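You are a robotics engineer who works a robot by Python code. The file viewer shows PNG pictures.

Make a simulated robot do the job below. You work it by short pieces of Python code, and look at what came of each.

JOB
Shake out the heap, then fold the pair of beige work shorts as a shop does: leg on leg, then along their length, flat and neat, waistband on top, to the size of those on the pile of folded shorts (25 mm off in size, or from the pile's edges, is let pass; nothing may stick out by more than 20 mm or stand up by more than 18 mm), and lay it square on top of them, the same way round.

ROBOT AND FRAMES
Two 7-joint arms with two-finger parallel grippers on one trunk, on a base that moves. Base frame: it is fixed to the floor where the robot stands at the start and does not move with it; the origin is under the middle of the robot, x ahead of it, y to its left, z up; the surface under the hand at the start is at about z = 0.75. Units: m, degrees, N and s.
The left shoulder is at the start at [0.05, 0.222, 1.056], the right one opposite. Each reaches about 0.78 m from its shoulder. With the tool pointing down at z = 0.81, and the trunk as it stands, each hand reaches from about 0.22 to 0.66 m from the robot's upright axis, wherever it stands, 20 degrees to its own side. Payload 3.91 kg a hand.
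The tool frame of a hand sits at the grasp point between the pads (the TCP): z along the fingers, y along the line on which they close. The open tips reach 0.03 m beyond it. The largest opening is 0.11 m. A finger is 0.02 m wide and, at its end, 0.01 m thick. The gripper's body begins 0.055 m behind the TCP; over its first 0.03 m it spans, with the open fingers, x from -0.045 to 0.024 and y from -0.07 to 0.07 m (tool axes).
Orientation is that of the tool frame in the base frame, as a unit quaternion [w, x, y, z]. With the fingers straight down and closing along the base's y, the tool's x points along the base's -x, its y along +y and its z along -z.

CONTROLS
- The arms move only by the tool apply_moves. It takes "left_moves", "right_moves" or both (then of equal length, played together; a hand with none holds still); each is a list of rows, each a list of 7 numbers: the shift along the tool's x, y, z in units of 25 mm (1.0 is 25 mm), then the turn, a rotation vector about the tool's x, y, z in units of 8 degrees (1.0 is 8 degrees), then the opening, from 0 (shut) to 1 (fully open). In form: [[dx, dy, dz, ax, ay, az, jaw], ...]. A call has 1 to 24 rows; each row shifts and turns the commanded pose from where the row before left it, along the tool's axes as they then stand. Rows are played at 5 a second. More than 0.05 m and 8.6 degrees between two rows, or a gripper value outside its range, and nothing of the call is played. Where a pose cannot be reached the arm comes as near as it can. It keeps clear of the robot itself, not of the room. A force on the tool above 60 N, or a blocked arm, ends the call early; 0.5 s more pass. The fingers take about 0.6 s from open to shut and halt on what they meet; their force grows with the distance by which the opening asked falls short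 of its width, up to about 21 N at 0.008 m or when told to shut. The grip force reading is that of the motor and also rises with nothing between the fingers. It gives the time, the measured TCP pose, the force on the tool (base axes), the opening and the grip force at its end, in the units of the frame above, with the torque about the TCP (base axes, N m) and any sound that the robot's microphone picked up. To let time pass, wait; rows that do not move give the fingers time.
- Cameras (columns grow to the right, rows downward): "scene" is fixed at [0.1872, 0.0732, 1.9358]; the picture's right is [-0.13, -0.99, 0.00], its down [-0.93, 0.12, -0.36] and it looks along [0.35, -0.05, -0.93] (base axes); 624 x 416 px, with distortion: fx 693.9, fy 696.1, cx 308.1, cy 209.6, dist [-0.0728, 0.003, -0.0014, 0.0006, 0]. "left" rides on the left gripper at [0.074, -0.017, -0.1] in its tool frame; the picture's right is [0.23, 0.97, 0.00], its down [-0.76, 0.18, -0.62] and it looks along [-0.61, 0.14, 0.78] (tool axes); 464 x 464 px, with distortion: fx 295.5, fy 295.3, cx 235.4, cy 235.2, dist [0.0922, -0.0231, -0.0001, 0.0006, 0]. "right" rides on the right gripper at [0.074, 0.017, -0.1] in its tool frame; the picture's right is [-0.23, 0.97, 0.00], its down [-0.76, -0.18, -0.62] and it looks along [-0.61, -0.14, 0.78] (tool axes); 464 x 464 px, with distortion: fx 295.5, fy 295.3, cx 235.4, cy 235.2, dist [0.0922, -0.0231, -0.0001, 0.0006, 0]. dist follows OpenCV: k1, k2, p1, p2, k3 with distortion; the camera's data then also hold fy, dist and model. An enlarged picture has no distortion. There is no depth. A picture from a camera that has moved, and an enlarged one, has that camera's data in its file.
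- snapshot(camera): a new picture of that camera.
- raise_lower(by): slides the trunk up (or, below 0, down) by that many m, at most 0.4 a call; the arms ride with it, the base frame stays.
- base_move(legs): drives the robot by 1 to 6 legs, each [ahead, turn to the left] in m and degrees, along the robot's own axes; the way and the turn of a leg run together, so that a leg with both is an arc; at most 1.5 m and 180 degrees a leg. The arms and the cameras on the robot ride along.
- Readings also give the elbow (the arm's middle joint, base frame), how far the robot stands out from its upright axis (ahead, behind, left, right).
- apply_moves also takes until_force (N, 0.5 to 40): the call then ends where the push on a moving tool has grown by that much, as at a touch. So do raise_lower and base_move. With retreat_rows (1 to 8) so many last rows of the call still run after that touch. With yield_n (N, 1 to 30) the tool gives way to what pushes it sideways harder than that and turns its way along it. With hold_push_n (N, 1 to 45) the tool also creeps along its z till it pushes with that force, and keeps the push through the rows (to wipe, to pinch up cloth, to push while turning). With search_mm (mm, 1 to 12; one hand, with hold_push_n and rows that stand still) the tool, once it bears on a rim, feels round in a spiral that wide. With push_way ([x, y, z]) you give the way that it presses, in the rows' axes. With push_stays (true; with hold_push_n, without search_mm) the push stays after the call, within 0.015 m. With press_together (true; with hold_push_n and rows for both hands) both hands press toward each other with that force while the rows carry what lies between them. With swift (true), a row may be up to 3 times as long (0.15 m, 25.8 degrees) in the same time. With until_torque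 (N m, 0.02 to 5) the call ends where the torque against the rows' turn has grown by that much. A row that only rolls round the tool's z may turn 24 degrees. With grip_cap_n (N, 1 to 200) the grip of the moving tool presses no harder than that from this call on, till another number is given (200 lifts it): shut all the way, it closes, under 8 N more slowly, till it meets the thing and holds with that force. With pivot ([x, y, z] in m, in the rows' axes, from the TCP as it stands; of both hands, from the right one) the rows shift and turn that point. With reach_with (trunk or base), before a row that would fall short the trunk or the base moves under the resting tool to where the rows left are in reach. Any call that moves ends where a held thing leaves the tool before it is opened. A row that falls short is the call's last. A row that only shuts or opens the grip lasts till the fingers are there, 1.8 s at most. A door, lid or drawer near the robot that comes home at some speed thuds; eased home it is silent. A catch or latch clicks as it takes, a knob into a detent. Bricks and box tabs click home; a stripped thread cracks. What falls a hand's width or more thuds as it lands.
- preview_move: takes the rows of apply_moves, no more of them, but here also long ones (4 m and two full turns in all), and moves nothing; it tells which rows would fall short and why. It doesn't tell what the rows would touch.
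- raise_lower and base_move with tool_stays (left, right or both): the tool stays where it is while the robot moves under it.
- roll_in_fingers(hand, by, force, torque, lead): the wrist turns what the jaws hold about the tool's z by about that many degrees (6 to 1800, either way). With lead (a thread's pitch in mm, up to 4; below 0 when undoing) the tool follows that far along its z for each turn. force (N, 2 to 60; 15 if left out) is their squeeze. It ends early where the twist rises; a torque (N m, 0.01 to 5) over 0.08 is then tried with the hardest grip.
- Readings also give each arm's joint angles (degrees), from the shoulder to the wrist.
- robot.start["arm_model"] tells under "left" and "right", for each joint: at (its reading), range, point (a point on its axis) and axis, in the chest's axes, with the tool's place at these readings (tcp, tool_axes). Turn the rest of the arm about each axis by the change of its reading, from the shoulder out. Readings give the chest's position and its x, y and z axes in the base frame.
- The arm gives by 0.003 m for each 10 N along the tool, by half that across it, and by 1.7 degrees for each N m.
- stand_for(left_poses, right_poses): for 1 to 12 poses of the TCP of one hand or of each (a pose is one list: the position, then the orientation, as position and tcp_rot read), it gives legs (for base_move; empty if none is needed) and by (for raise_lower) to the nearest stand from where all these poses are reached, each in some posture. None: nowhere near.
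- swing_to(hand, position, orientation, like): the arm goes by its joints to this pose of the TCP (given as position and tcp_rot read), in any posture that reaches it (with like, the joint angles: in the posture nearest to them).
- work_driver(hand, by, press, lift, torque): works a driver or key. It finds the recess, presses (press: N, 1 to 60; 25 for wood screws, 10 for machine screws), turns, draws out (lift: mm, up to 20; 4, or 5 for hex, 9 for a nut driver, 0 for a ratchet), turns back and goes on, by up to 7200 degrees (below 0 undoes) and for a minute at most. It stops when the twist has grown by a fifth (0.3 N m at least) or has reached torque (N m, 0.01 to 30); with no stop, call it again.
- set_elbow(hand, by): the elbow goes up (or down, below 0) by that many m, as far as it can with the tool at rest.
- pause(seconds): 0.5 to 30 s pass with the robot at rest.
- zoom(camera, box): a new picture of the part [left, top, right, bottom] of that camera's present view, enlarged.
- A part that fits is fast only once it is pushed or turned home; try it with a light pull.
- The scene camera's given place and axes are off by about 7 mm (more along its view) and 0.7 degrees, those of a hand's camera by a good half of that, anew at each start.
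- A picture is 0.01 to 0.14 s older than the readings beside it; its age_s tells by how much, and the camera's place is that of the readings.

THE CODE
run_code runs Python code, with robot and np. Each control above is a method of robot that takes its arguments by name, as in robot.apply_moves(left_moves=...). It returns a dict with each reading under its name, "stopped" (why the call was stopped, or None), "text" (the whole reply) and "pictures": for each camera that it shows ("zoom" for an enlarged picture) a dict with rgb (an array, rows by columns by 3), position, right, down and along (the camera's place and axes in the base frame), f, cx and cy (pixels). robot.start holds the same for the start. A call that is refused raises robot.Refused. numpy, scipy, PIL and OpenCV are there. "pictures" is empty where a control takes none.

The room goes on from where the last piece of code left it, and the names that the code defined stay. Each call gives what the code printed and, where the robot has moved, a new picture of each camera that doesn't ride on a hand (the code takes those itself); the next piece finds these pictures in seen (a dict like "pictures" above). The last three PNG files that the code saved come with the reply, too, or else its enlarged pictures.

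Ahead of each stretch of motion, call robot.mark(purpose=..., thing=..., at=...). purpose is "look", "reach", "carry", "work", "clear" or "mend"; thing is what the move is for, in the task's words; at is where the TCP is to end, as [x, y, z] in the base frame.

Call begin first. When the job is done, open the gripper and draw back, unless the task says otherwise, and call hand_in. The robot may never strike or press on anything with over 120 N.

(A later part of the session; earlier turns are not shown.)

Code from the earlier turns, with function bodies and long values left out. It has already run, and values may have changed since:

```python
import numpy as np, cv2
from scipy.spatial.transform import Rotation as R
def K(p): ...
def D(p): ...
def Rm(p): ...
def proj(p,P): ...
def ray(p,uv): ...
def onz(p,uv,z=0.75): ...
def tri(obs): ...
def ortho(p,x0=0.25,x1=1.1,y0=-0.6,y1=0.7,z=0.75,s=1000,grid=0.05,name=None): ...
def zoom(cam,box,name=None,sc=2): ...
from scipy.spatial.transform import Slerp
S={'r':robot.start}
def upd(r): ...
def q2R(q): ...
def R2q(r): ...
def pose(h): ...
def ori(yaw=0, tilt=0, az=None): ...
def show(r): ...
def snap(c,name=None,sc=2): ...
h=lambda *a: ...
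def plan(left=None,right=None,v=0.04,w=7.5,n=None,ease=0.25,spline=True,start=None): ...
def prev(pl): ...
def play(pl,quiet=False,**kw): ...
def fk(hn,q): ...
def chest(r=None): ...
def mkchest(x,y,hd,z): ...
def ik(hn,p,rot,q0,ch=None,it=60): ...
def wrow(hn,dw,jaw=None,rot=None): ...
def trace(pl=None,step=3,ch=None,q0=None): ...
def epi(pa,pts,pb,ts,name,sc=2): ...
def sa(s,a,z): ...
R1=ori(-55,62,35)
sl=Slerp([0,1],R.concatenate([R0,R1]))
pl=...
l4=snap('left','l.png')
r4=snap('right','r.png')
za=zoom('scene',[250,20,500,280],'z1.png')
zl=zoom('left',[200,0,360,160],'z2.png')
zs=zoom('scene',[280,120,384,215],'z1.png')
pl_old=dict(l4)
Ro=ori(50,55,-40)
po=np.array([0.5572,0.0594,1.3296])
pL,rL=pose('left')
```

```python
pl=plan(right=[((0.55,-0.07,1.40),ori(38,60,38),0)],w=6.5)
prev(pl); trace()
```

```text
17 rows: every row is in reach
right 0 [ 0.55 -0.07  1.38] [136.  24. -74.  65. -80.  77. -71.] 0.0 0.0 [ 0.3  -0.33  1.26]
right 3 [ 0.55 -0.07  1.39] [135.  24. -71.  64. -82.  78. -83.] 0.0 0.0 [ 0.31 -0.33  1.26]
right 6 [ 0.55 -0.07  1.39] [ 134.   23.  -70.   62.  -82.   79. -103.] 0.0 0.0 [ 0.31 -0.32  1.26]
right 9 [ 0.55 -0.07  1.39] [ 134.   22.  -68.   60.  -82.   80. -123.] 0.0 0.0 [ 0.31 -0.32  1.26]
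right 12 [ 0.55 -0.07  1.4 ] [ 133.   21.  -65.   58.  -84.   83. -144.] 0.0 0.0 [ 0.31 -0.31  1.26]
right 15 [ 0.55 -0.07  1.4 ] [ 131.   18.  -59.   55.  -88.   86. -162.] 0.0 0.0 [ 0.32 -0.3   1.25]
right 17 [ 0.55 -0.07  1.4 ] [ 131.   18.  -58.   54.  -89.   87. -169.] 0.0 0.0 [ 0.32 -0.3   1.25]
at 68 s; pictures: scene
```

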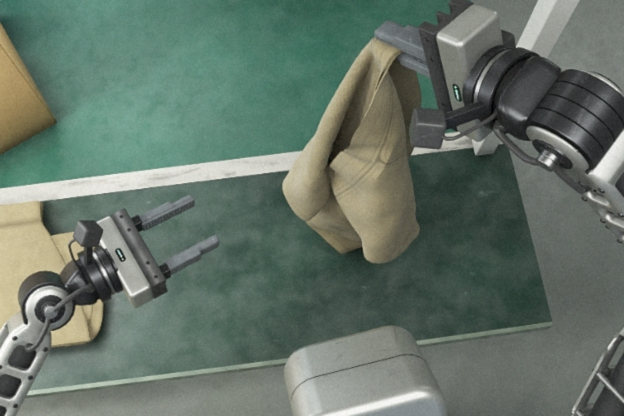

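```python
pl=plan(right=[((0.55,-0.07,1.405),ori(35,60,38),0)],w=7)
robot.mark(purpose='work',thing='shake out the shorts: turn the free waist corner to the left hand',at=[0.55,-0.07,1.405])
r=play(pl)
r=upd(robot.pause(seconds=1.5))
l4=snap('left','l.png'); r4=snap('right','r.png'); za=zoom('scene',[250,20,500,280],'z1.png')
```

```text
t 71.7 stopped None base [0.0603, -0.0017, 0.1] chest z 1.0563
  left [0.5006 0.1893 1.0896] z [ 0.42 -0.89 -0.17] y [-0.91 -0.43  0.  ] F [1.7, -1.4, 0.9] w 0.0545 gf 0.1 q [75.7, 78.6, -60.8, 115.8, -36.0, 37.1, -48.6] el [0.187, 0.51, 1.047]
  right [ 0.5502 -0.0698  1.4056] z [ 0.68  0.53 -0.5 ] y [-0.6   0.8   0.04] F [0.7, 0.3, -1.9] w 0.0038 gf 7.3 q [136.1, 18.5, -68.8, 51.9, -79.7, 83.1, -167.7] el [0.305, -0.299, 1.269]
["right joints allow a turn about the tool's z of: [340.0, 0.0]"]
at 76 s; pictures: scene, l.png, r.png, z1.png
```

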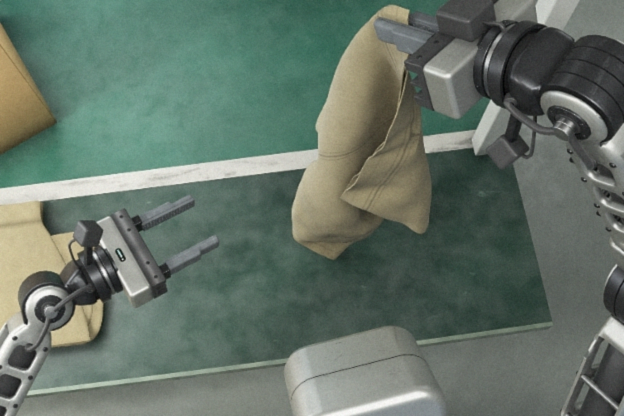

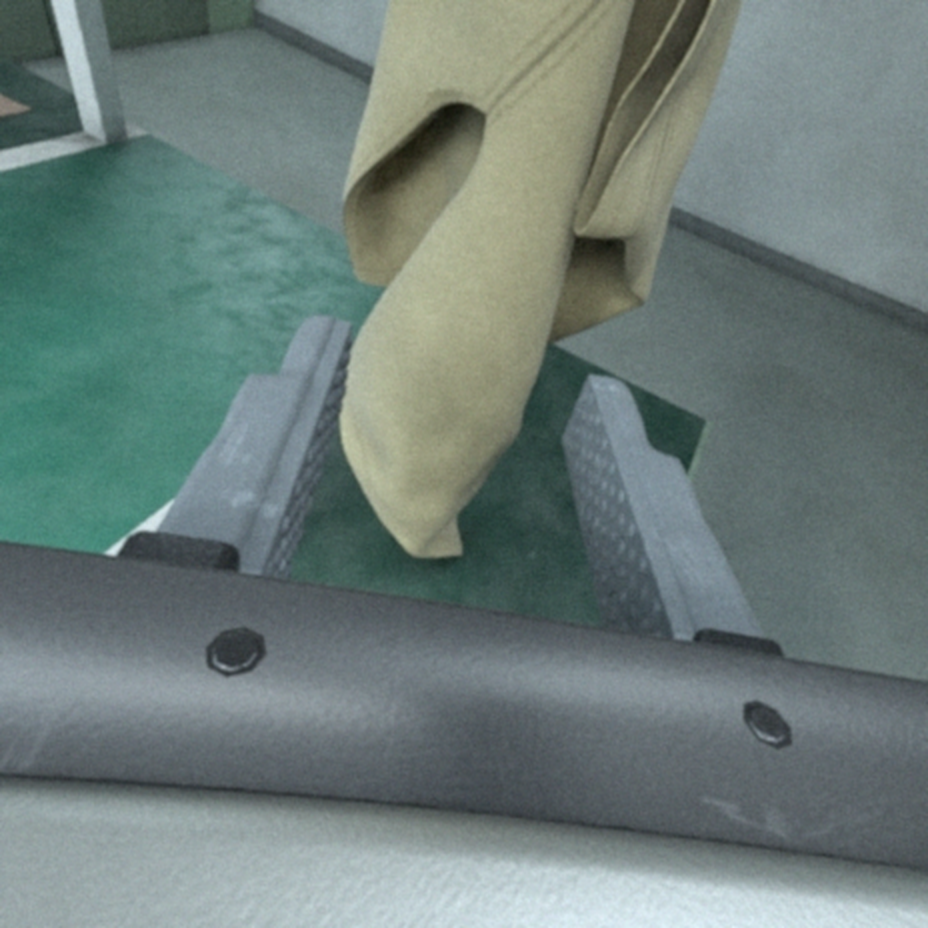

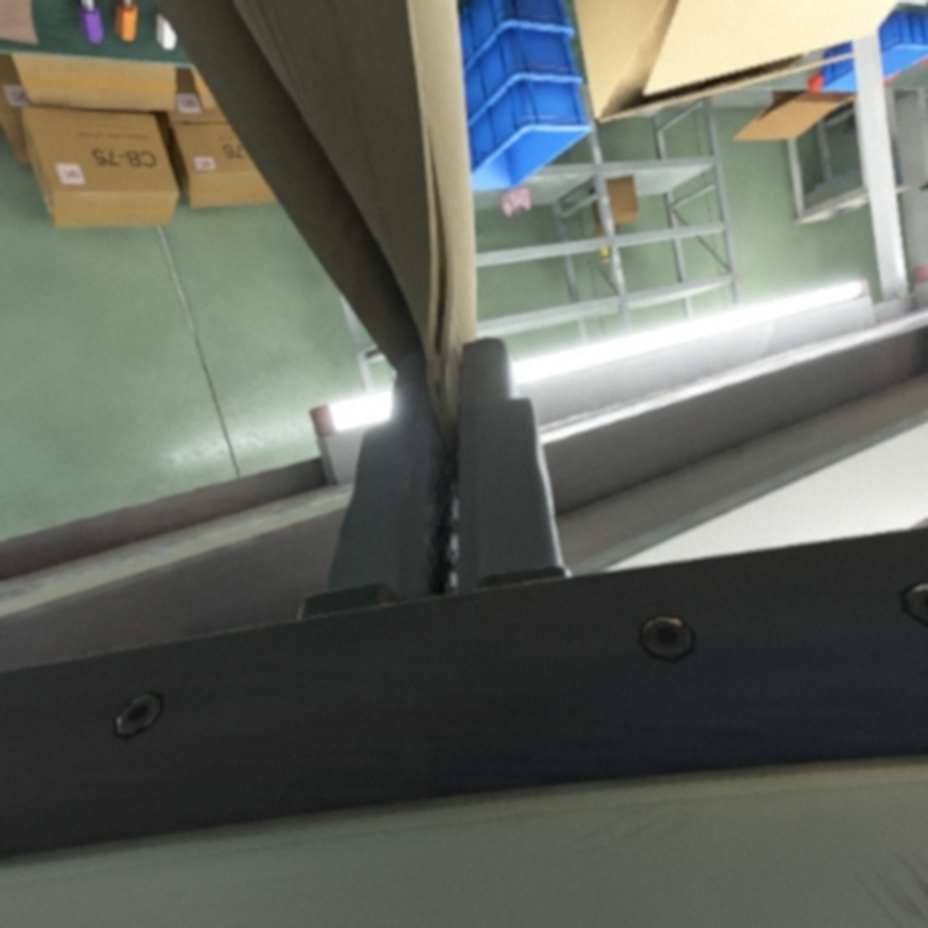

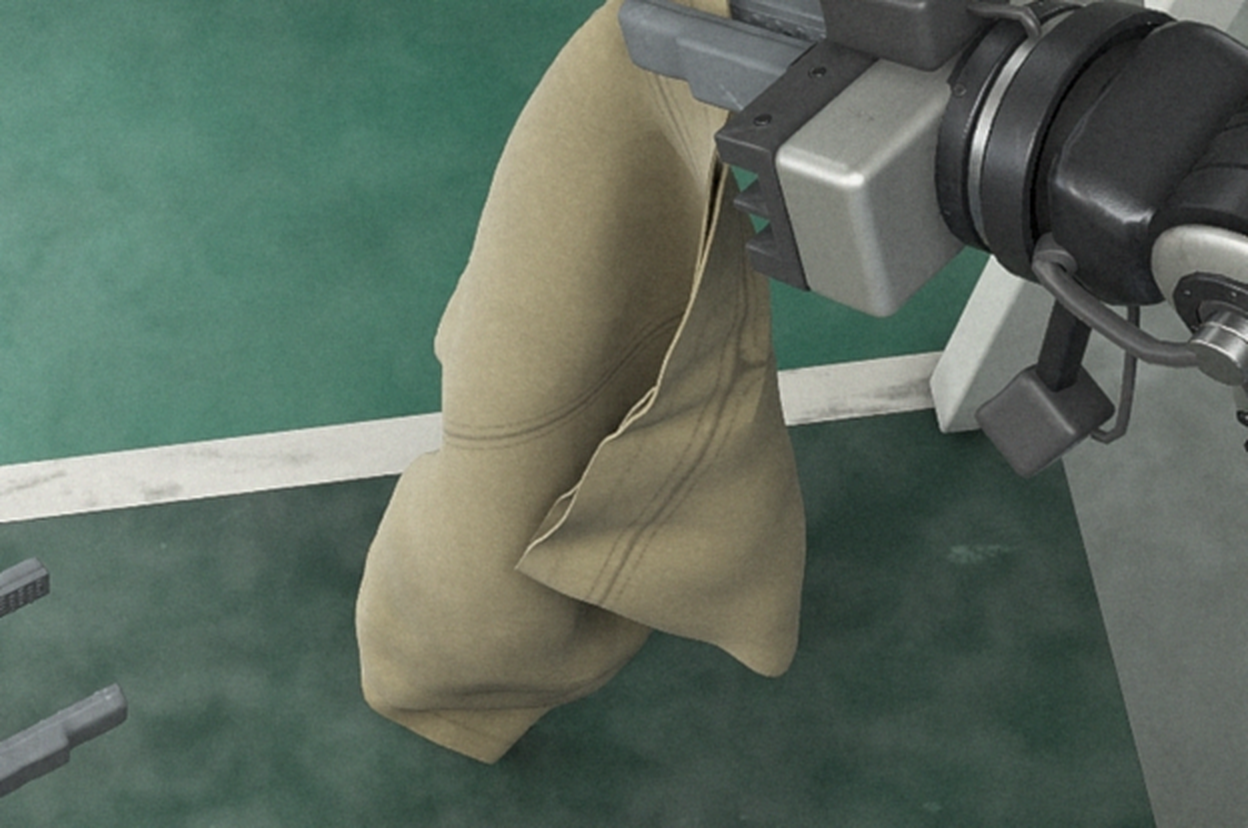

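```python
zl=zoom('left',[250,20,390,160],'z2.png')
l4=snap('left'); za=zoom('scene',[310,140,414,235],'z1.png')
print(r4['position'])
for uv in [(0,540),(0,580),(0,615),(330,490),(545,440),(560,512),(600,568),(640,565),(928,330),(928,375),(928,420),(320,418),(885,290)]:
    d=ray(r4,h(*uv))[0]; print(uv,round(d[2]/d[0],3),[np.round(r4['position']+d*(x-r4['position'][0])/d[0],2) for x in (0.72,1.0,1.13)])
```

```text
[ 0.4405 -0.13    1.3928]
(0, 540) 0.045 [array([ 0.72, -0.18,  1.41]), array([ 1.  , -0.22,  1.42]), array([ 1.13, -0.24,  1.42])]
(0, 580) 0.095 [array([ 0.72, -0.18,  1.42]), array([ 1.  , -0.23,  1.45]), array([ 1.13, -0.25,  1.46])]
(0, 615) 0.139 [array([ 0.72, -0.18,  1.43]), array([ 1.  , -0.23,  1.47]), array([ 1.13, -0.26,  1.49])]
(330, 490) 0.104 [array([ 0.72, -0.06,  1.42]), array([1.  , 0.02, 1.45]), array([1.13, 0.05, 1.46])]
(545, 440) 0.131 [array([0.72, 0.07, 1.43]), array([1.  , 0.28, 1.47]), array([1.13, 0.37, 1.48])]
(560, 512) 0.287 [array([0.72, 0.07, 1.47]), array([1.  , 0.27, 1.55]), array([1.13, 0.37, 1.59])]
(600, 568) 0.437 [array([0.72, 0.09, 1.52]), array([1.  , 0.31, 1.64]), array([1.13, 0.42, 1.69])]
(640, 565) 0.471 [array([0.72, 0.12, 1.52]), array([1.  , 0.38, 1.66]), array([1.13, 0.49, 1.72])]
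(928, 330) 0.16 [array([0.72, 0.5 , 1.44]), array([1.  , 1.13, 1.48]), array([1.13, 1.42, 1.5 ])]
(928, 375) 0.297 [array([0.72, 0.49, 1.48]), array([1.  , 1.11, 1.56]), array([1.13, 1.39, 1.6 ])]
(928, 420) 0.434 [array([0.72, 0.48, 1.51]), array([1.  , 1.09, 1.64]), array([1.13, 1.37, 1.69])]
(320, 418) -0.018 [array([ 0.72, -0.05,  1.39]), array([1.  , 0.03, 1.38]), array([1.13, 0.06, 1.38])]
(885, 290) 0.005 [array([0.72, 0.44, 1.39]), array([1.  , 1.01, 1.4 ]), array([1.13, 1.28, 1.4 ])]
at 77 s; pictures: z2.png, z1.png
```

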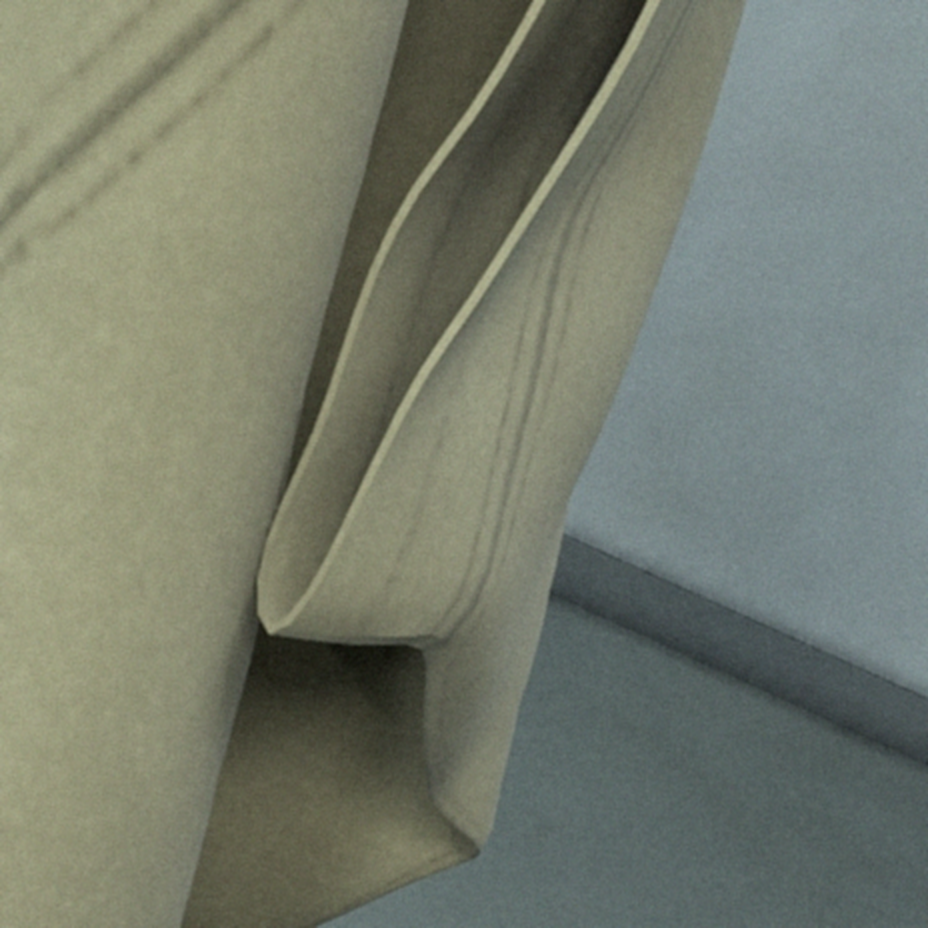

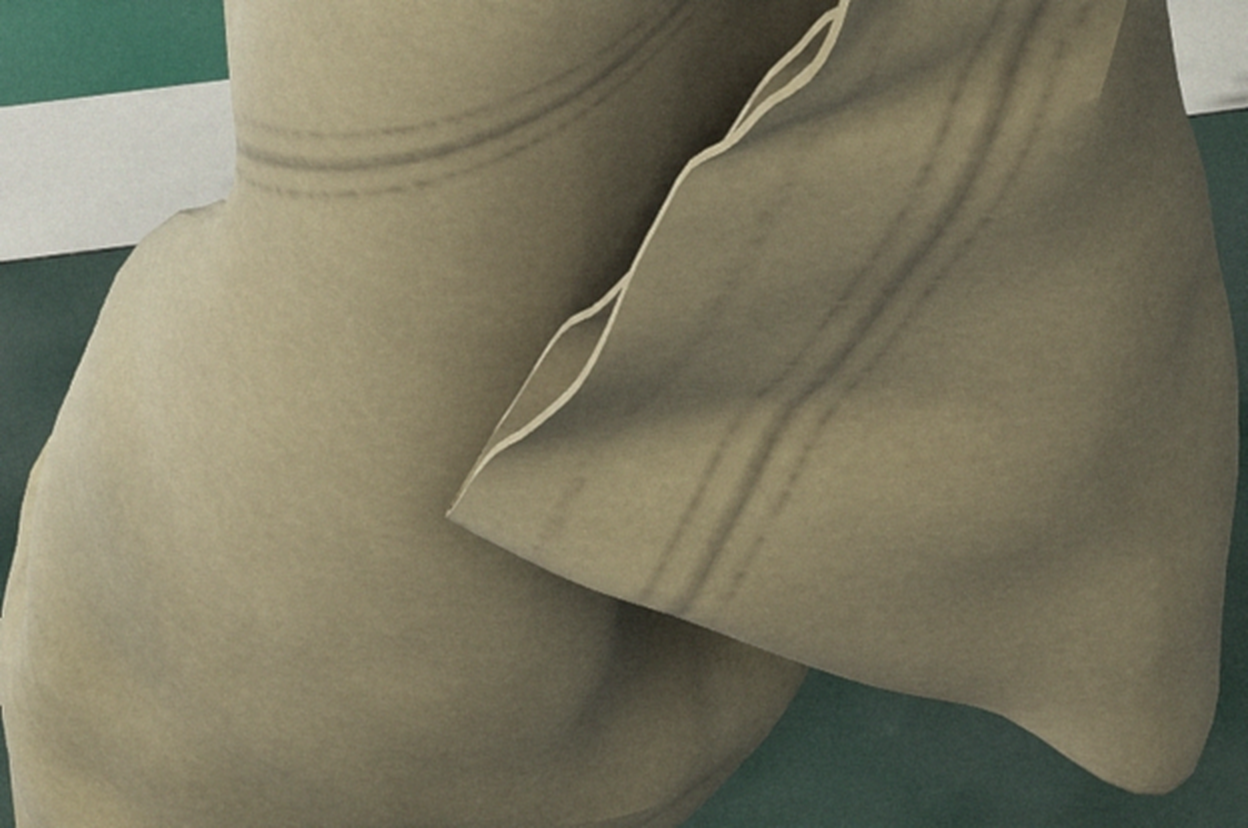

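```python
c1=tri([(za,h(447,515)),(zl,h(272,632))]); c2=tri([(za,h(680,615)),(zl,h(440,642))]); print(c1,c2)
print(tri([(za,h(490,455)),(zl,h(420,378))]))
print('bulge',tri([(za,h(1160,792)),(zl,h(480,852))]))
print('crotch',tri([(za,h(236,150)),(l4,h(487,112))]))
print('seam',tri([(za,h(450,150)),(l4,h(560,47))]))
for uv in[(578,234),(560,290),(600,140),(540,340)]:
    d=ray(l4,h(*uv))[0]; print(uv,[np.round(l4['position']+d*(y-l4['position'][1])/d[1],3) for y in(0.02,-0.02,-0.06)])
```

```text
(array([ 0.53292932, -0.02012114,  1.04660487]), [array([-0.1, -0.8]), array([0.5, 0.7])]) (array([ 0.51315643, -0.05464275,  1.04125773]), [array([ 0. , -0.5]), array([0.3, 0.4])])
(array([ 0.52705766, -0.02404301,  1.08494201]), [array([-0.2, -1.4]), array([1. , 1.2])])
bulge (array([ 0.496315  , -0.13995053,  0.96923141]), [array([0.1, 1.5]), array([-0.9, -0.8])])
crotch (array([0.58317433, 0.00784473, 1.08826164]), [array([-2.4, -6.9]), array([2., 2.])])
seam (array([ 0.56879089, -0.02222399,  1.11131332]), [array([-2.8, -8.9]), array([2.4, 2.6])])
(578, 234) [array([0.527, 0.02 , 1.065]), array([ 0.535, -0.02 ,  1.047]), array([ 0.543, -0.06 ,  1.029])]
(560, 290) [array([0.526, 0.02 , 1.038]), array([ 0.533, -0.02 ,  1.016]), array([ 0.541, -0.06 ,  0.994])]
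(600, 140) [array([0.532, 0.02 , 1.1  ]), array([ 0.541, -0.02 ,  1.088]), array([ 0.549, -0.06 ,  1.076])]
(540, 340) [array([0.526, 0.02 , 1.01 ]), array([ 0.533, -0.02 ,  0.983]), array([ 0.541, -0.06 ,  0.956])]
at 77 s; pictures: none, as the robot has not moved
```

```python
Rl=ori(88,90,-92)
pl=plan(left=[((0.500,0.08,1.035),ori(95,88,-85),0.4),((0.503,-0.008,1.018),Rl,0.37),((0.522,-0.02,1.020),Rl,0.37)],v=0.025)
prev(pl)
robot.mark(purpose='reach',thing='other waist corner of the hanging shorts',at=[0.523,-0.02,1.056])
r=play(pl)
l4=snap('left','l.png'); za=zoom('scene',[290,140,414,245],'z1.png')
```

```text
12 rows: every row is in reach
t 79.9 stopped None base [0.0603, -0.0017, 0.1] chest z 1.0549
  left [ 0.5223 -0.0204  1.0201] z [-0.04 -1.    0.  ] y [-1.    0.04  0.  ] F [0.9, -0.8, -1.1] w 0.0416 gf 0.0 q [68.4, 37.1, -66.8, 95.9, -29.9, 39.6, -72.6] el [0.345, 0.387, 0.971]
  right [ 0.5501 -0.0699  1.4054] z [ 0.68  0.53 -0.5 ] y [-0.6   0.8   0.04] F [-0.5, 0.3, -4.0] w 0.0038 gf 7.7 q [136.3, 18.4, -68.8, 51.5, -79.7, 83.2, -167.7] el [0.305, -0.298, 1.268]
["left joints allow a turn about the tool's z of: [120.0, -310.0]"]
at 81 s; pictures: scene, l.png, z1.png
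```

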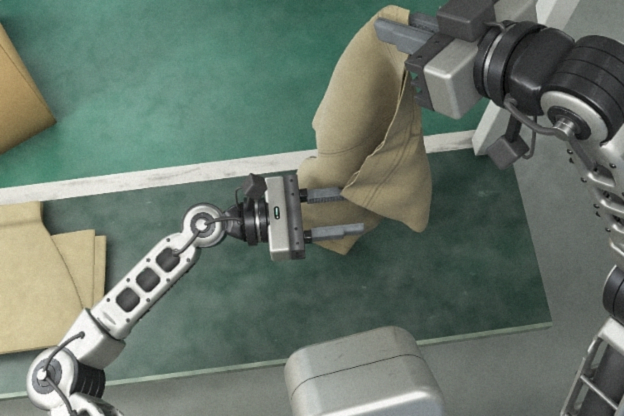

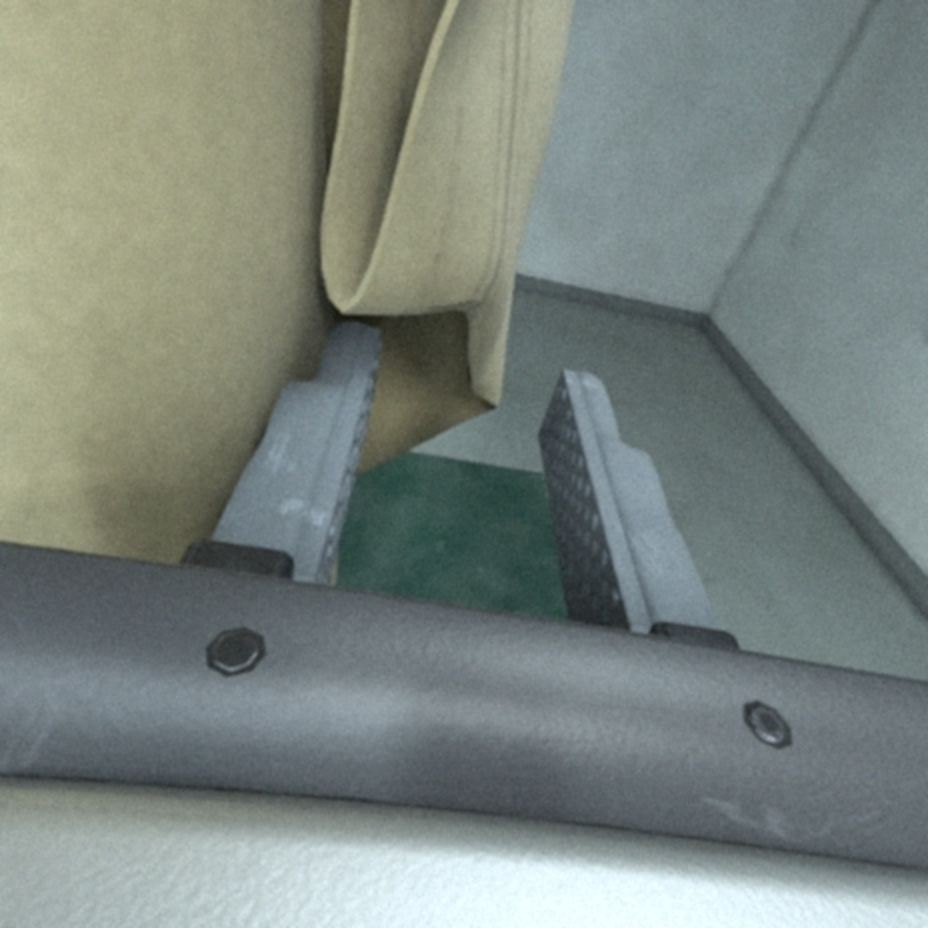

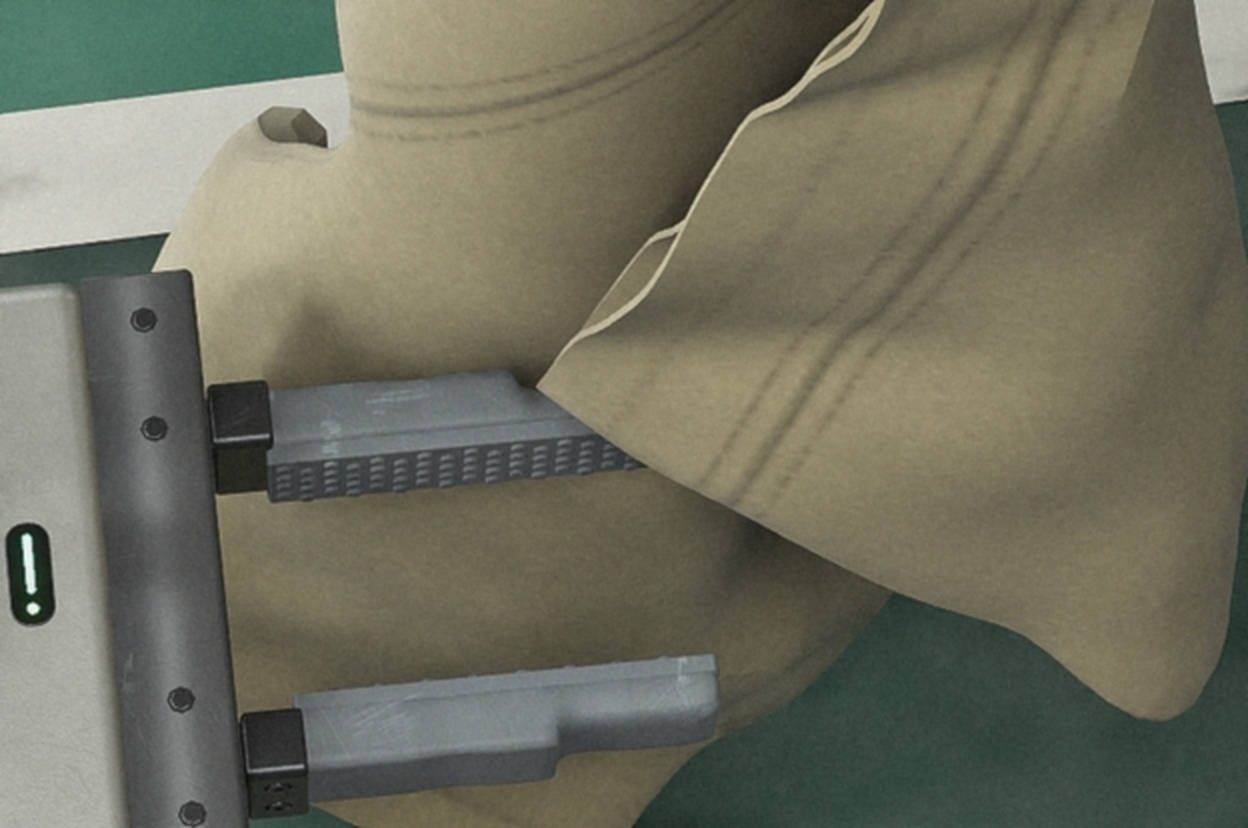

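```python
print(tri([(za,h(538,386)),(l4,h(343,313))]),tri([(za,h(743,510)),(l4,h(472,305))]))
p,rot=pose('left'); print(p+rot.apply([0,-0.0208,0]),p+rot.apply([0,0.0208,0.03]))
pl=plan(left=[((0.540,-0.022,1.026),ori(82,90,-98),0.45)],v=0.012)
r=play(pl)
l4=snap('left','l.png'); za=zoom('scene',[290,140,414,245],'z1.png')
```

```text
(array([ 0.5494014 , -0.0218944 ,  1.04464066]), [array([ 0. , -2.3]), array([2. , 1.4])]) (array([ 0.52352073, -0.05482869,  1.03768627]), [array([ 0.2, -0.9]), array([0.5, 0.4])])
[ 0.54308653 -0.02114856  1.0201    ] [ 0.50043382 -0.04963201  1.0201    ]
t 83.5 stopped None base [0.0603, -0.0017, 0.1] chest z 1.0549
  left [ 0.5403 -0.0212  1.027 ] z [-0.14 -0.99 -0.  ] y [-0.99  0.14  0.  ] F [1.6, -1.4, -1.3] w 0.0497 gf 0.0 q [70.5, 31.7, -65.5, 84.6, -27.7, 51.7, -74.9] el [0.362, 0.363, 0.975]
  right [ 0.5501 -0.07    1.4054] z [ 0.68  0.53 -0.5 ] y [-0.6   0.8   0.04] F [0.0, 0.2, -3.0] w 0.0038 gf 7.4 q [136.3, 18.4, -68.9, 51.5, -79.7, 83.2, -167.7] el [0.305, -0.299, 1.268]
["left joints allow a turn about the tool's z of: [110.0, -300.0]"]
at 85 s; pictures: scene, l.png, z1.png
```

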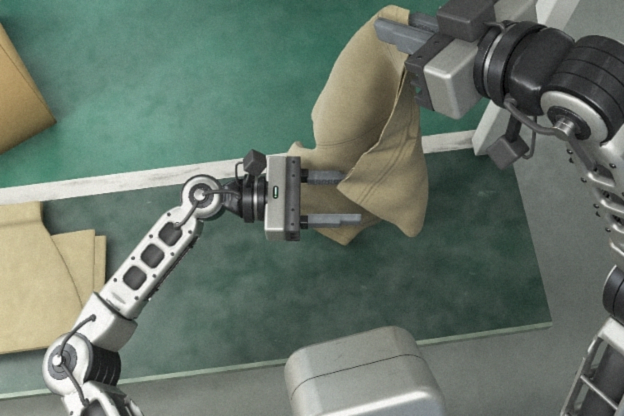

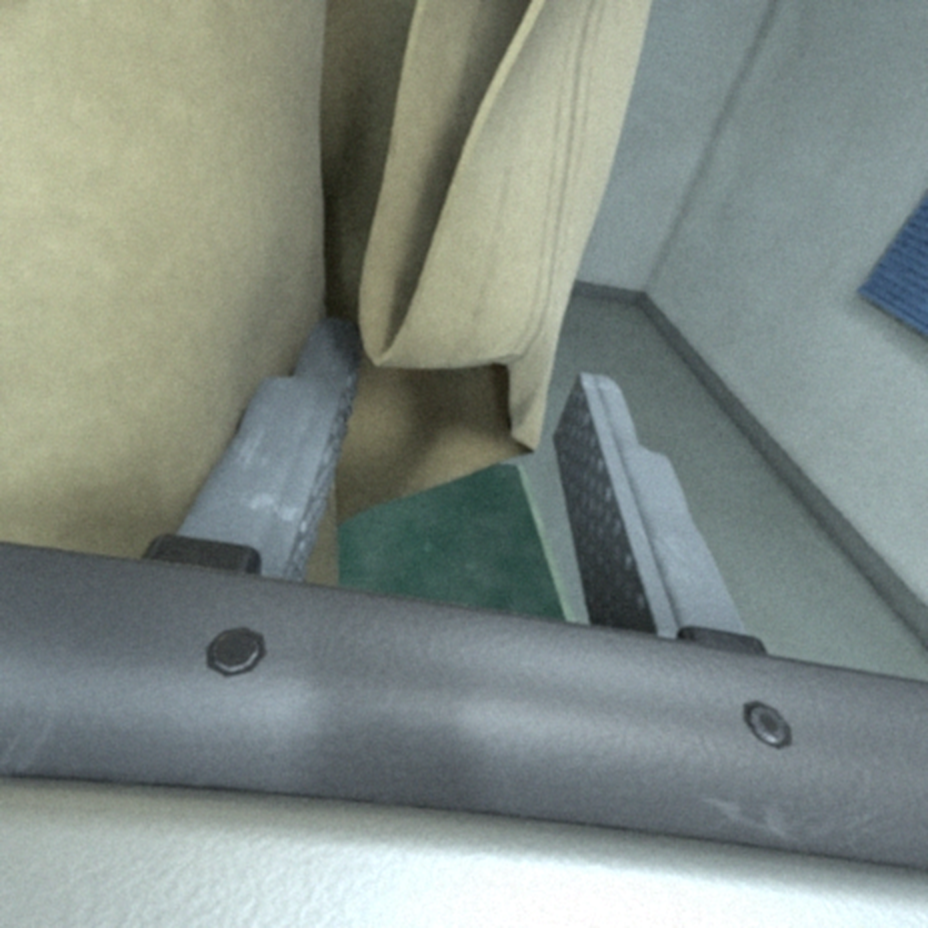

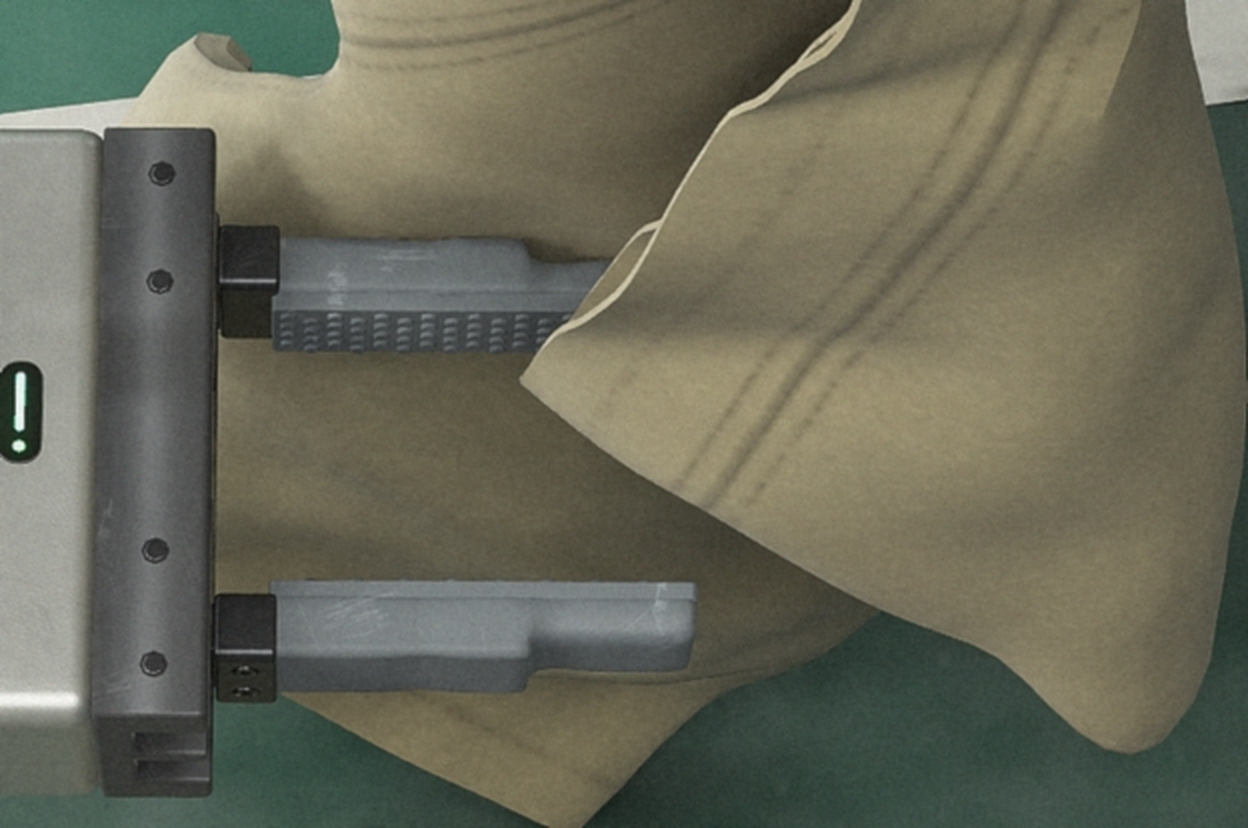

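```python
print(tri([(za,h(521,379)),(l4,h(378,364))]),tri([(za,h(712,511)),(l4,h(510,362))]))
pl=plan(left=[((0.544,-0.021,1.054),ori(80,90,-100),0.45)],v=0.012)
pl['left_moves']+=[[0,0,0,0,0,0,j] for j in(0.3,0.15,0,0)]
r=play(pl)
l4=snap('left','l.png'); za=zoom('scene',[290,140,414,245],'z1.png')
```

```text
(array([ 0.55629694, -0.02095399,  1.04281505]), [array([  2.7, -14.3]), array([11.5,  8.5])]) (array([ 0.52591998, -0.05023737,  1.03401578]), [array([ 0.9, -2.3]), array([1.3, 1.2])])
t 90.6 stopped None base [0.0603, -0.0017, 0.1] chest z 1.0572
  left [ 0.5434 -0.0215  1.0531] z [-0.17 -0.99  0.  ] y [-0.99  0.17 -0.  ] F [2.2, -2.8, -1.7] w 0.0032 gf 20.6 q [73.8, 30.6, -65.7, 82.3, -26.0, 53.9, -73.8] el [0.368, 0.358, 0.991]
  right [ 0.55   -0.0698  1.4054] z [ 0.68  0.53 -0.5 ] y [-0.6   0.8   0.04] F [0.4, 0.7, -3.7] w 0.0038 gf 7.6 q [136.0, 18.8, -68.9, 52.5, -79.8, 82.9, -167.2] el [0.305, -0.301, 1.269]
["left joints allow a turn about the tool's z of: [120.0, -290.0]"]
at 92 s; pictures: scene, l.png, z1.png
```

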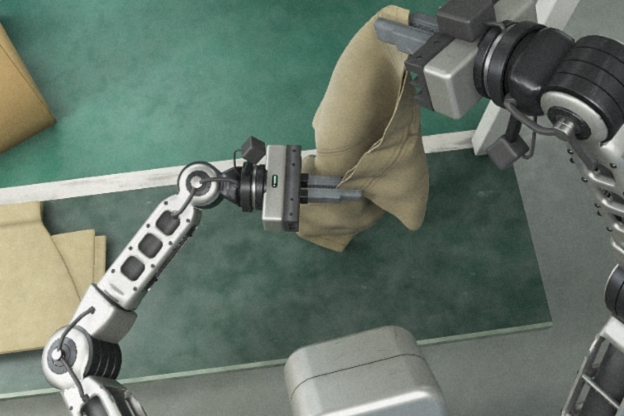

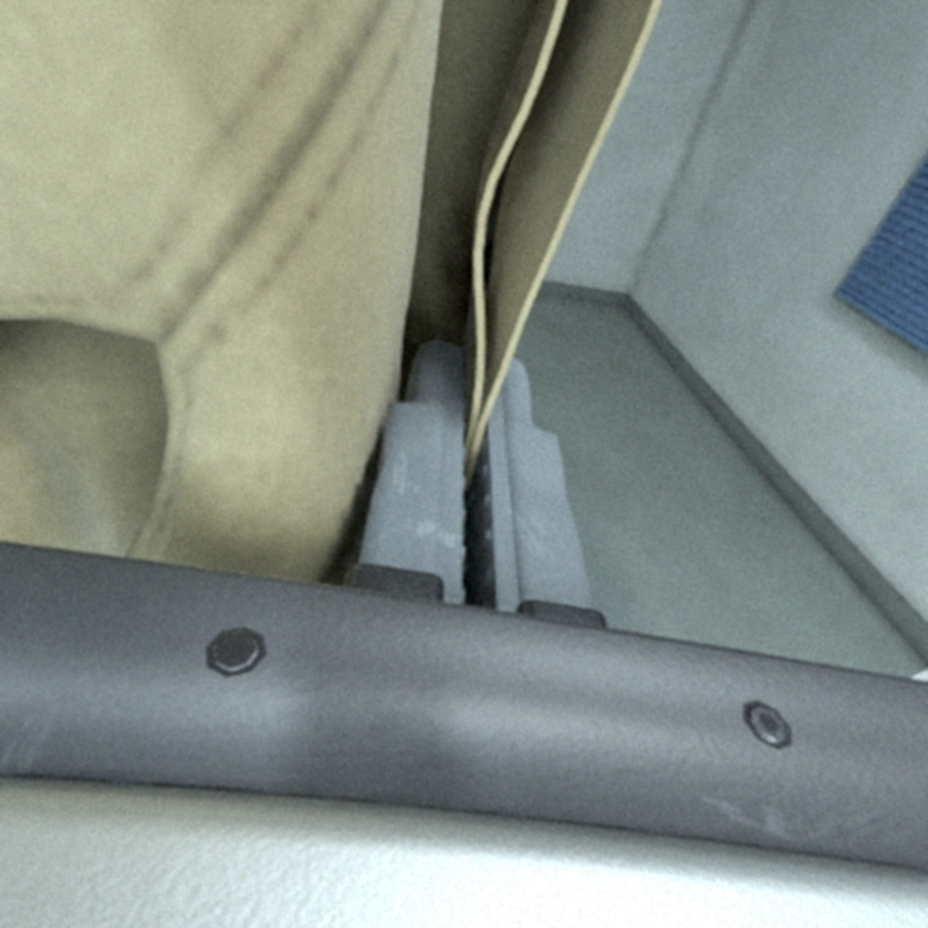

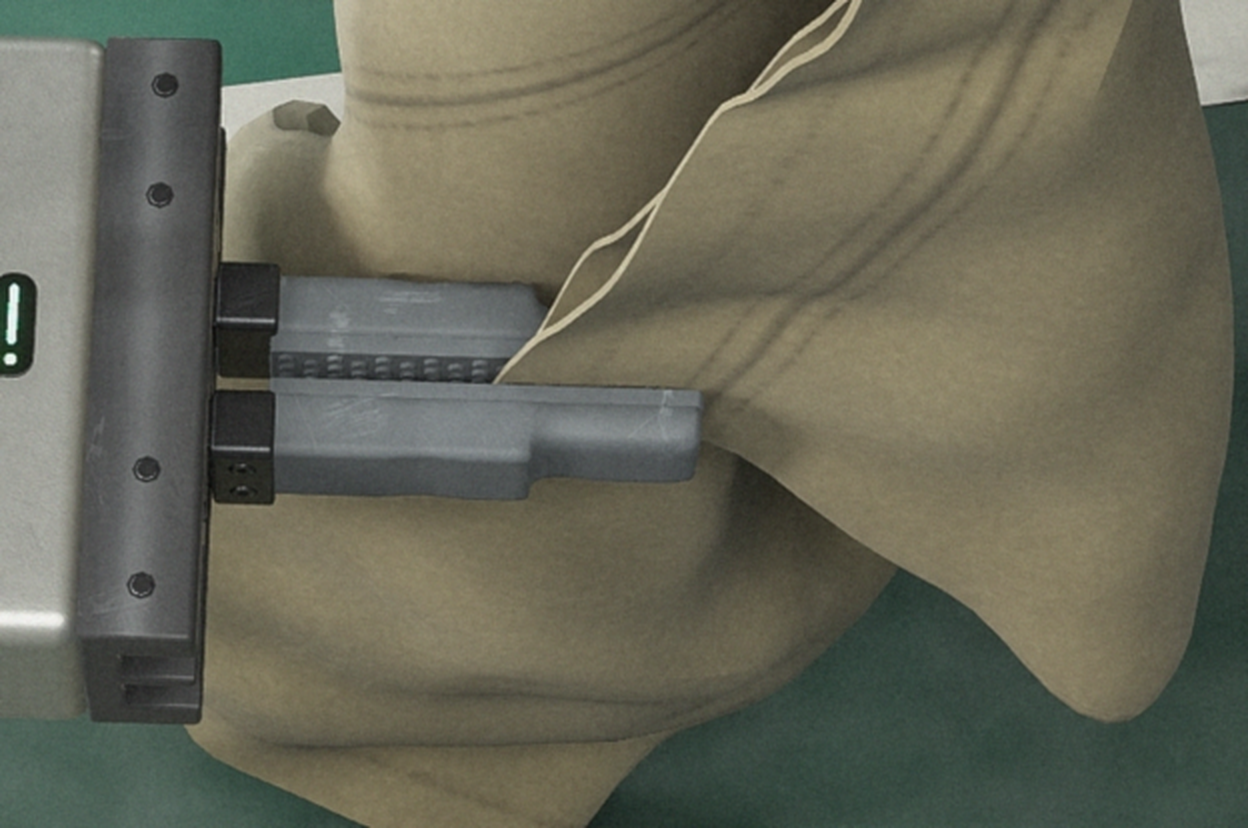

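```python
pL,rL=pose('left'); pR,rR=pose('right')
c=0.02
sL=Slerp([0,1],R.concatenate([rL,ori(90,55,0)])); sR=Slerp([0,1],R.concatenate([rR,ori(-90,55,0)]))
m0=(pL+pR)/2; m1=np.array([0.53,c,1.33]); a0=np.arctan2(pL[2]-pR[2],pL[1]-pR[1])
WL=[];WR=[]
for t,d in zip((0.25,0.5,0.75,1.0),(0.340,0.335,0.340,0.350)):
    m=m0+(m1-m0)*t; a=a0*(1-t); u=np.array([0,np.cos(a),np.sin(a)])
    WL.append((m+u*d/2,sL(t),0)); WR.append((m-u*d/2,sR(t),0))
pl=plan(left=WL,right=WR,v=0.035,w=6.5)
prev(pl); trace(step=4)
print(np.round(np.linalg.norm(S['poses']['left'][0]-S['poses']['right'][0],axis=1),3))
```

```text
21 rows: every row is in reach
left 0 [ 0.54 -0.02  1.05] [ 74.  31. -66.  82. -26.  54. -74.] 0.0 0.0 [0.37 0.36 0.99]
left 4 [0.54 0.02 1.08] [ 84.  40. -70.  90. -34.  51. -64.] 0.0 0.0 [0.35 0.4  1.04]
left 8 [0.54 0.08 1.13] [103.  49. -76.  96. -50.  56. -49.] 0.0 0.0 [0.32 0.43 1.11]
left 12 [0.54 0.13 1.19] [119.  50. -79.  95. -66.  69. -39.] 0.0 0.0 [0.29 0.44 1.16]
left 16 [0.53 0.17 1.27] [134.  45. -82.  90. -80.  84. -39.] 0.0 0.0 [0.27 0.42 1.22]
left 20 [0.53 0.19 1.32] [143.  38. -87.  84. -89.  91. -43.] 0.0 0.0 [0.26 0.39 1.25]
left 21 [0.53 0.19 1.33] [144.  37. -88.  83. -91.  91. -44.] 0.0 0.0 [0.26 0.39 1.26]
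right 0 [ 0.55 -0.07  1.41] [ 132.   17.  -59.   53.  -89.   87. -167.] 0.0 0.0 [ 0.32 -0.29  1.26]
right 4 [ 0.55 -0.09  1.4 ] [ 133.   23.  -63.   60.  -88.   85. -149.] 0.0 0.0 [ 0.31 -0.32  1.26]
right 8 [ 0.54 -0.12  1.4 ] [ 136.   29.  -70.   69.  -91.   83. -121.] 0.0 0.0 [ 0.29 -0.35  1.26]
right 12 [ 0.54 -0.15  1.38] [138.  32. -75.  76. -94.  85. -92.] 0.0 0.0 [ 0.28 -0.36  1.26]
right 16 [ 0.53 -0.16  1.36] [141.  33. -81.  80. -94.  89. -63.] 0.0 0.0 [ 0.27 -0.37  1.26]
right 20 [ 0.53 -0.16  1.33] [144.  32. -87.  82. -91.  91. -43.] 0.0 0.0 [ 0.27 -0.36  1.27]
right 21 [ 0.53 -0.15  1.33] [144.  32. -88.  82. -91.  91. -40.] 0.0 0.0 [ 0.26 -0.36  1.27]
[0.356 0.353 0.35  0.347 0.344 0.342 0.34  0.339 0.337 0.336 0.335 0.335
 0.336 0.338 0.34  0.34  0.34  0.342 0.344 0.346 0.348 0.35 ]
at 93 s; pictures: scene
```

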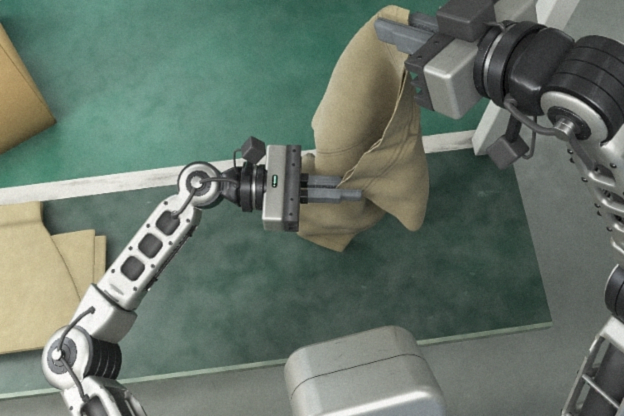

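```python
robot.mark(purpose='work',thing='shake out the shorts: spread them by the waist corners',at=[0.53,c+0.175,1.33])
r=play(pl)
r=upd(robot.pause(seconds=1.0))
l4=snap('left','l.png'); r4=snap('right','r.png'); s4=snap('scene','s.png')
```

```text
t 97.2 stopped None base [0.0603, -0.0017, 0.1] chest z 1.056
  left [0.5294 0.1938 1.3309] z [ 0.82  0.   -0.57] y [-0.57  0.01 -0.82] F [2.4, -1.9, -2.4] w 0.0032 gf 21.2 q [145.0, 37.0, -89.1, 82.8, -90.4, 91.2, -44.4] el [0.254, 0.385, 1.261]
  right [ 0.5297 -0.1547  1.3302] z [ 0.81  0.   -0.58] y [ 0.58 -0.    0.81] F [-1.0, 0.3, -1.3] w 0.0038 gf 7.3 q [141.4, 31.3, -83.5, 81.1, -93.4, 94.2, -40.4] el [0.274, -0.36, 1.264]
["left joints allow a turn about the tool's z of: [120.0, -210.0]", "right joints allow a turn about the tool's z of: [210.0, -130.0]"]
at 100 s; pictures: scene, l.png, r.png, s.png
```

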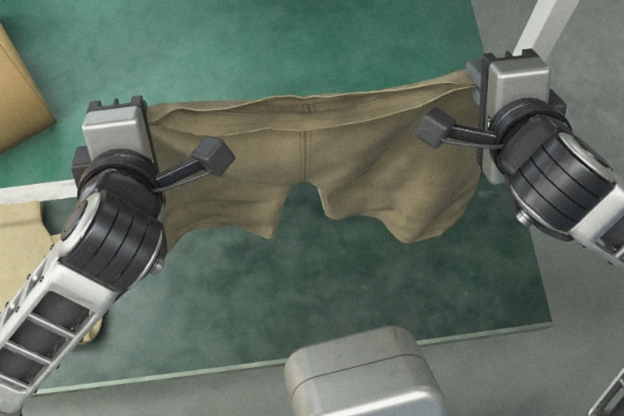

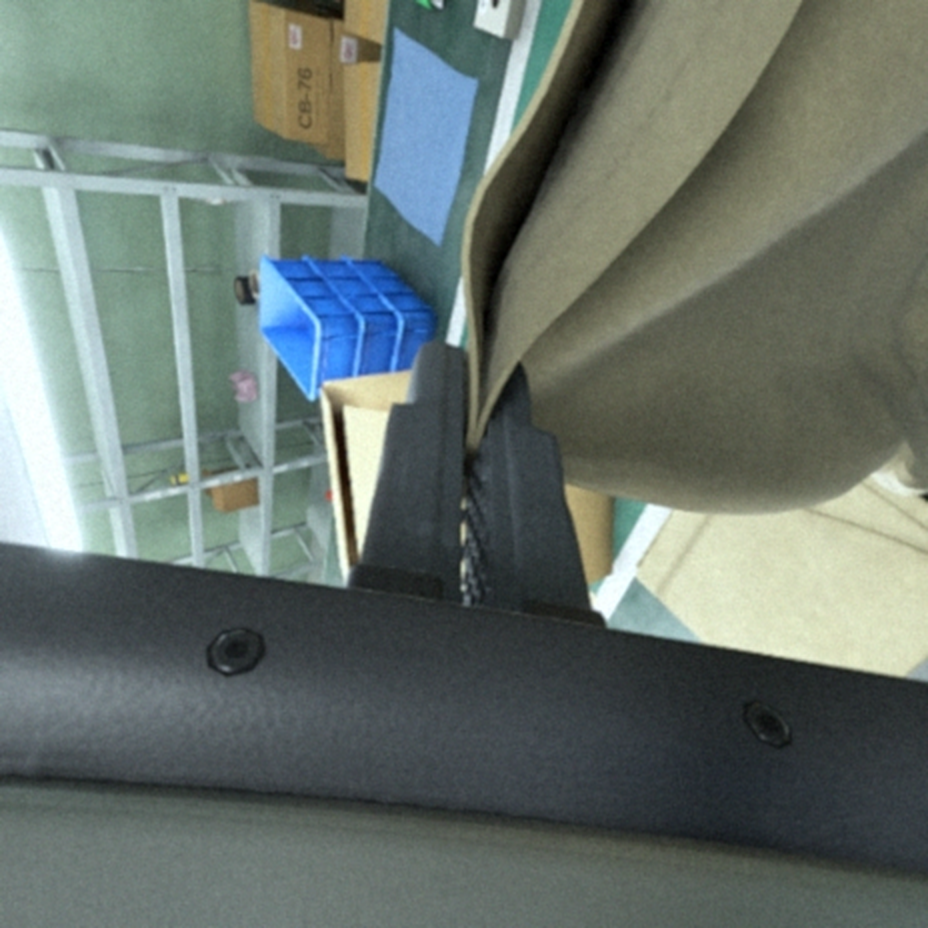

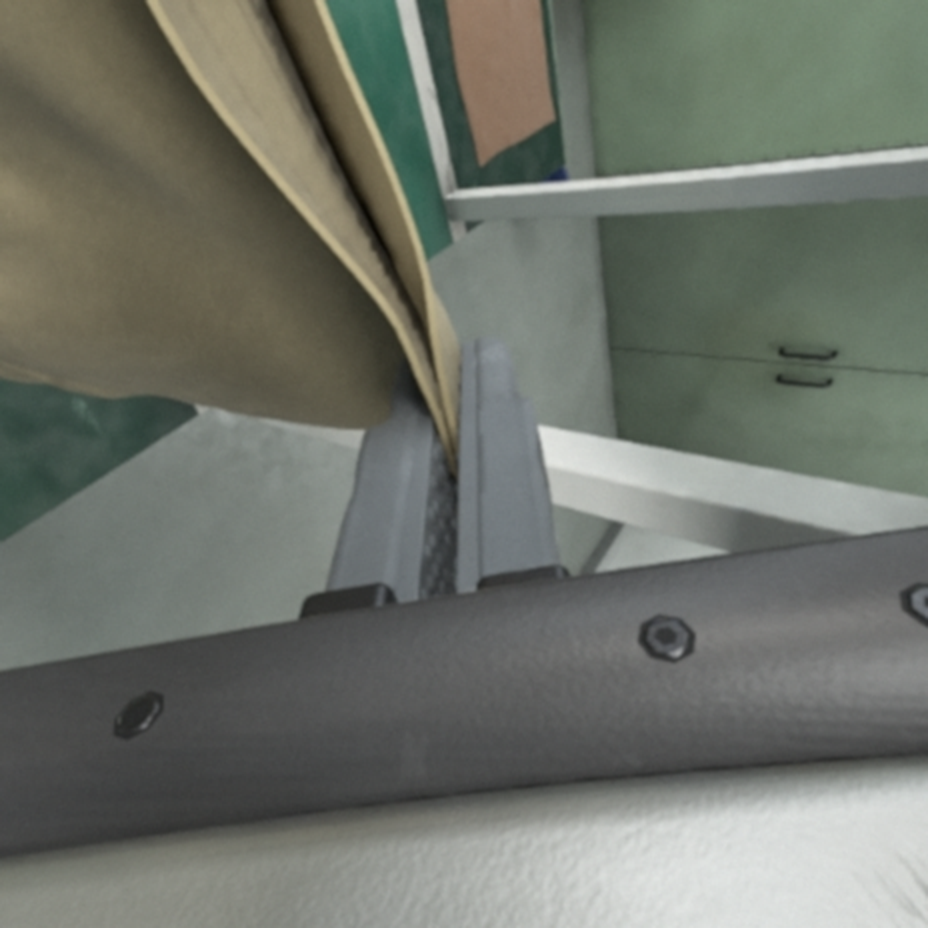

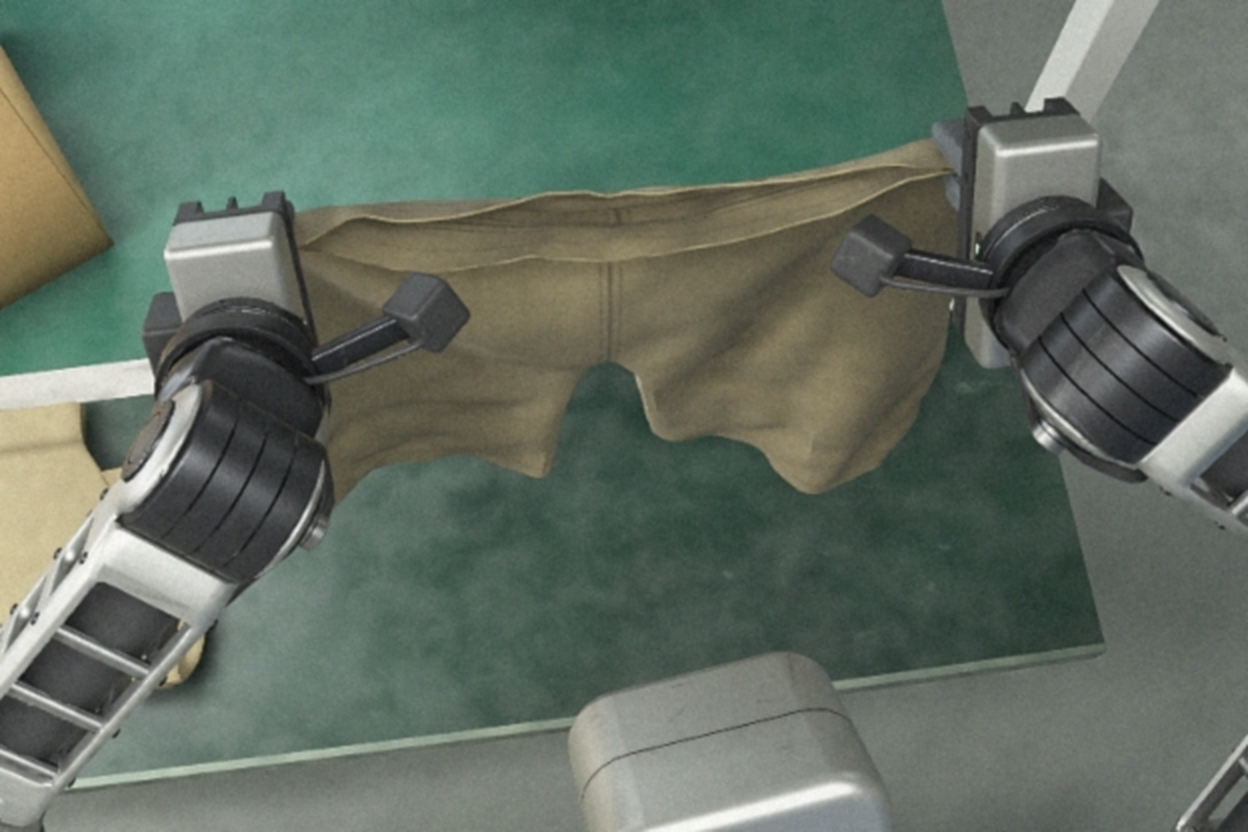

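```python
za=zoom('scene',[300,110,500,260],'z1.png')
zb=zoom('scene',[140,110,340,260],'z2.png')
zl=zoom('left',[330,150,464,300],'z3.png')
```

```text
at 103 s; pictures: z1.png, z2.png, z3.png
```

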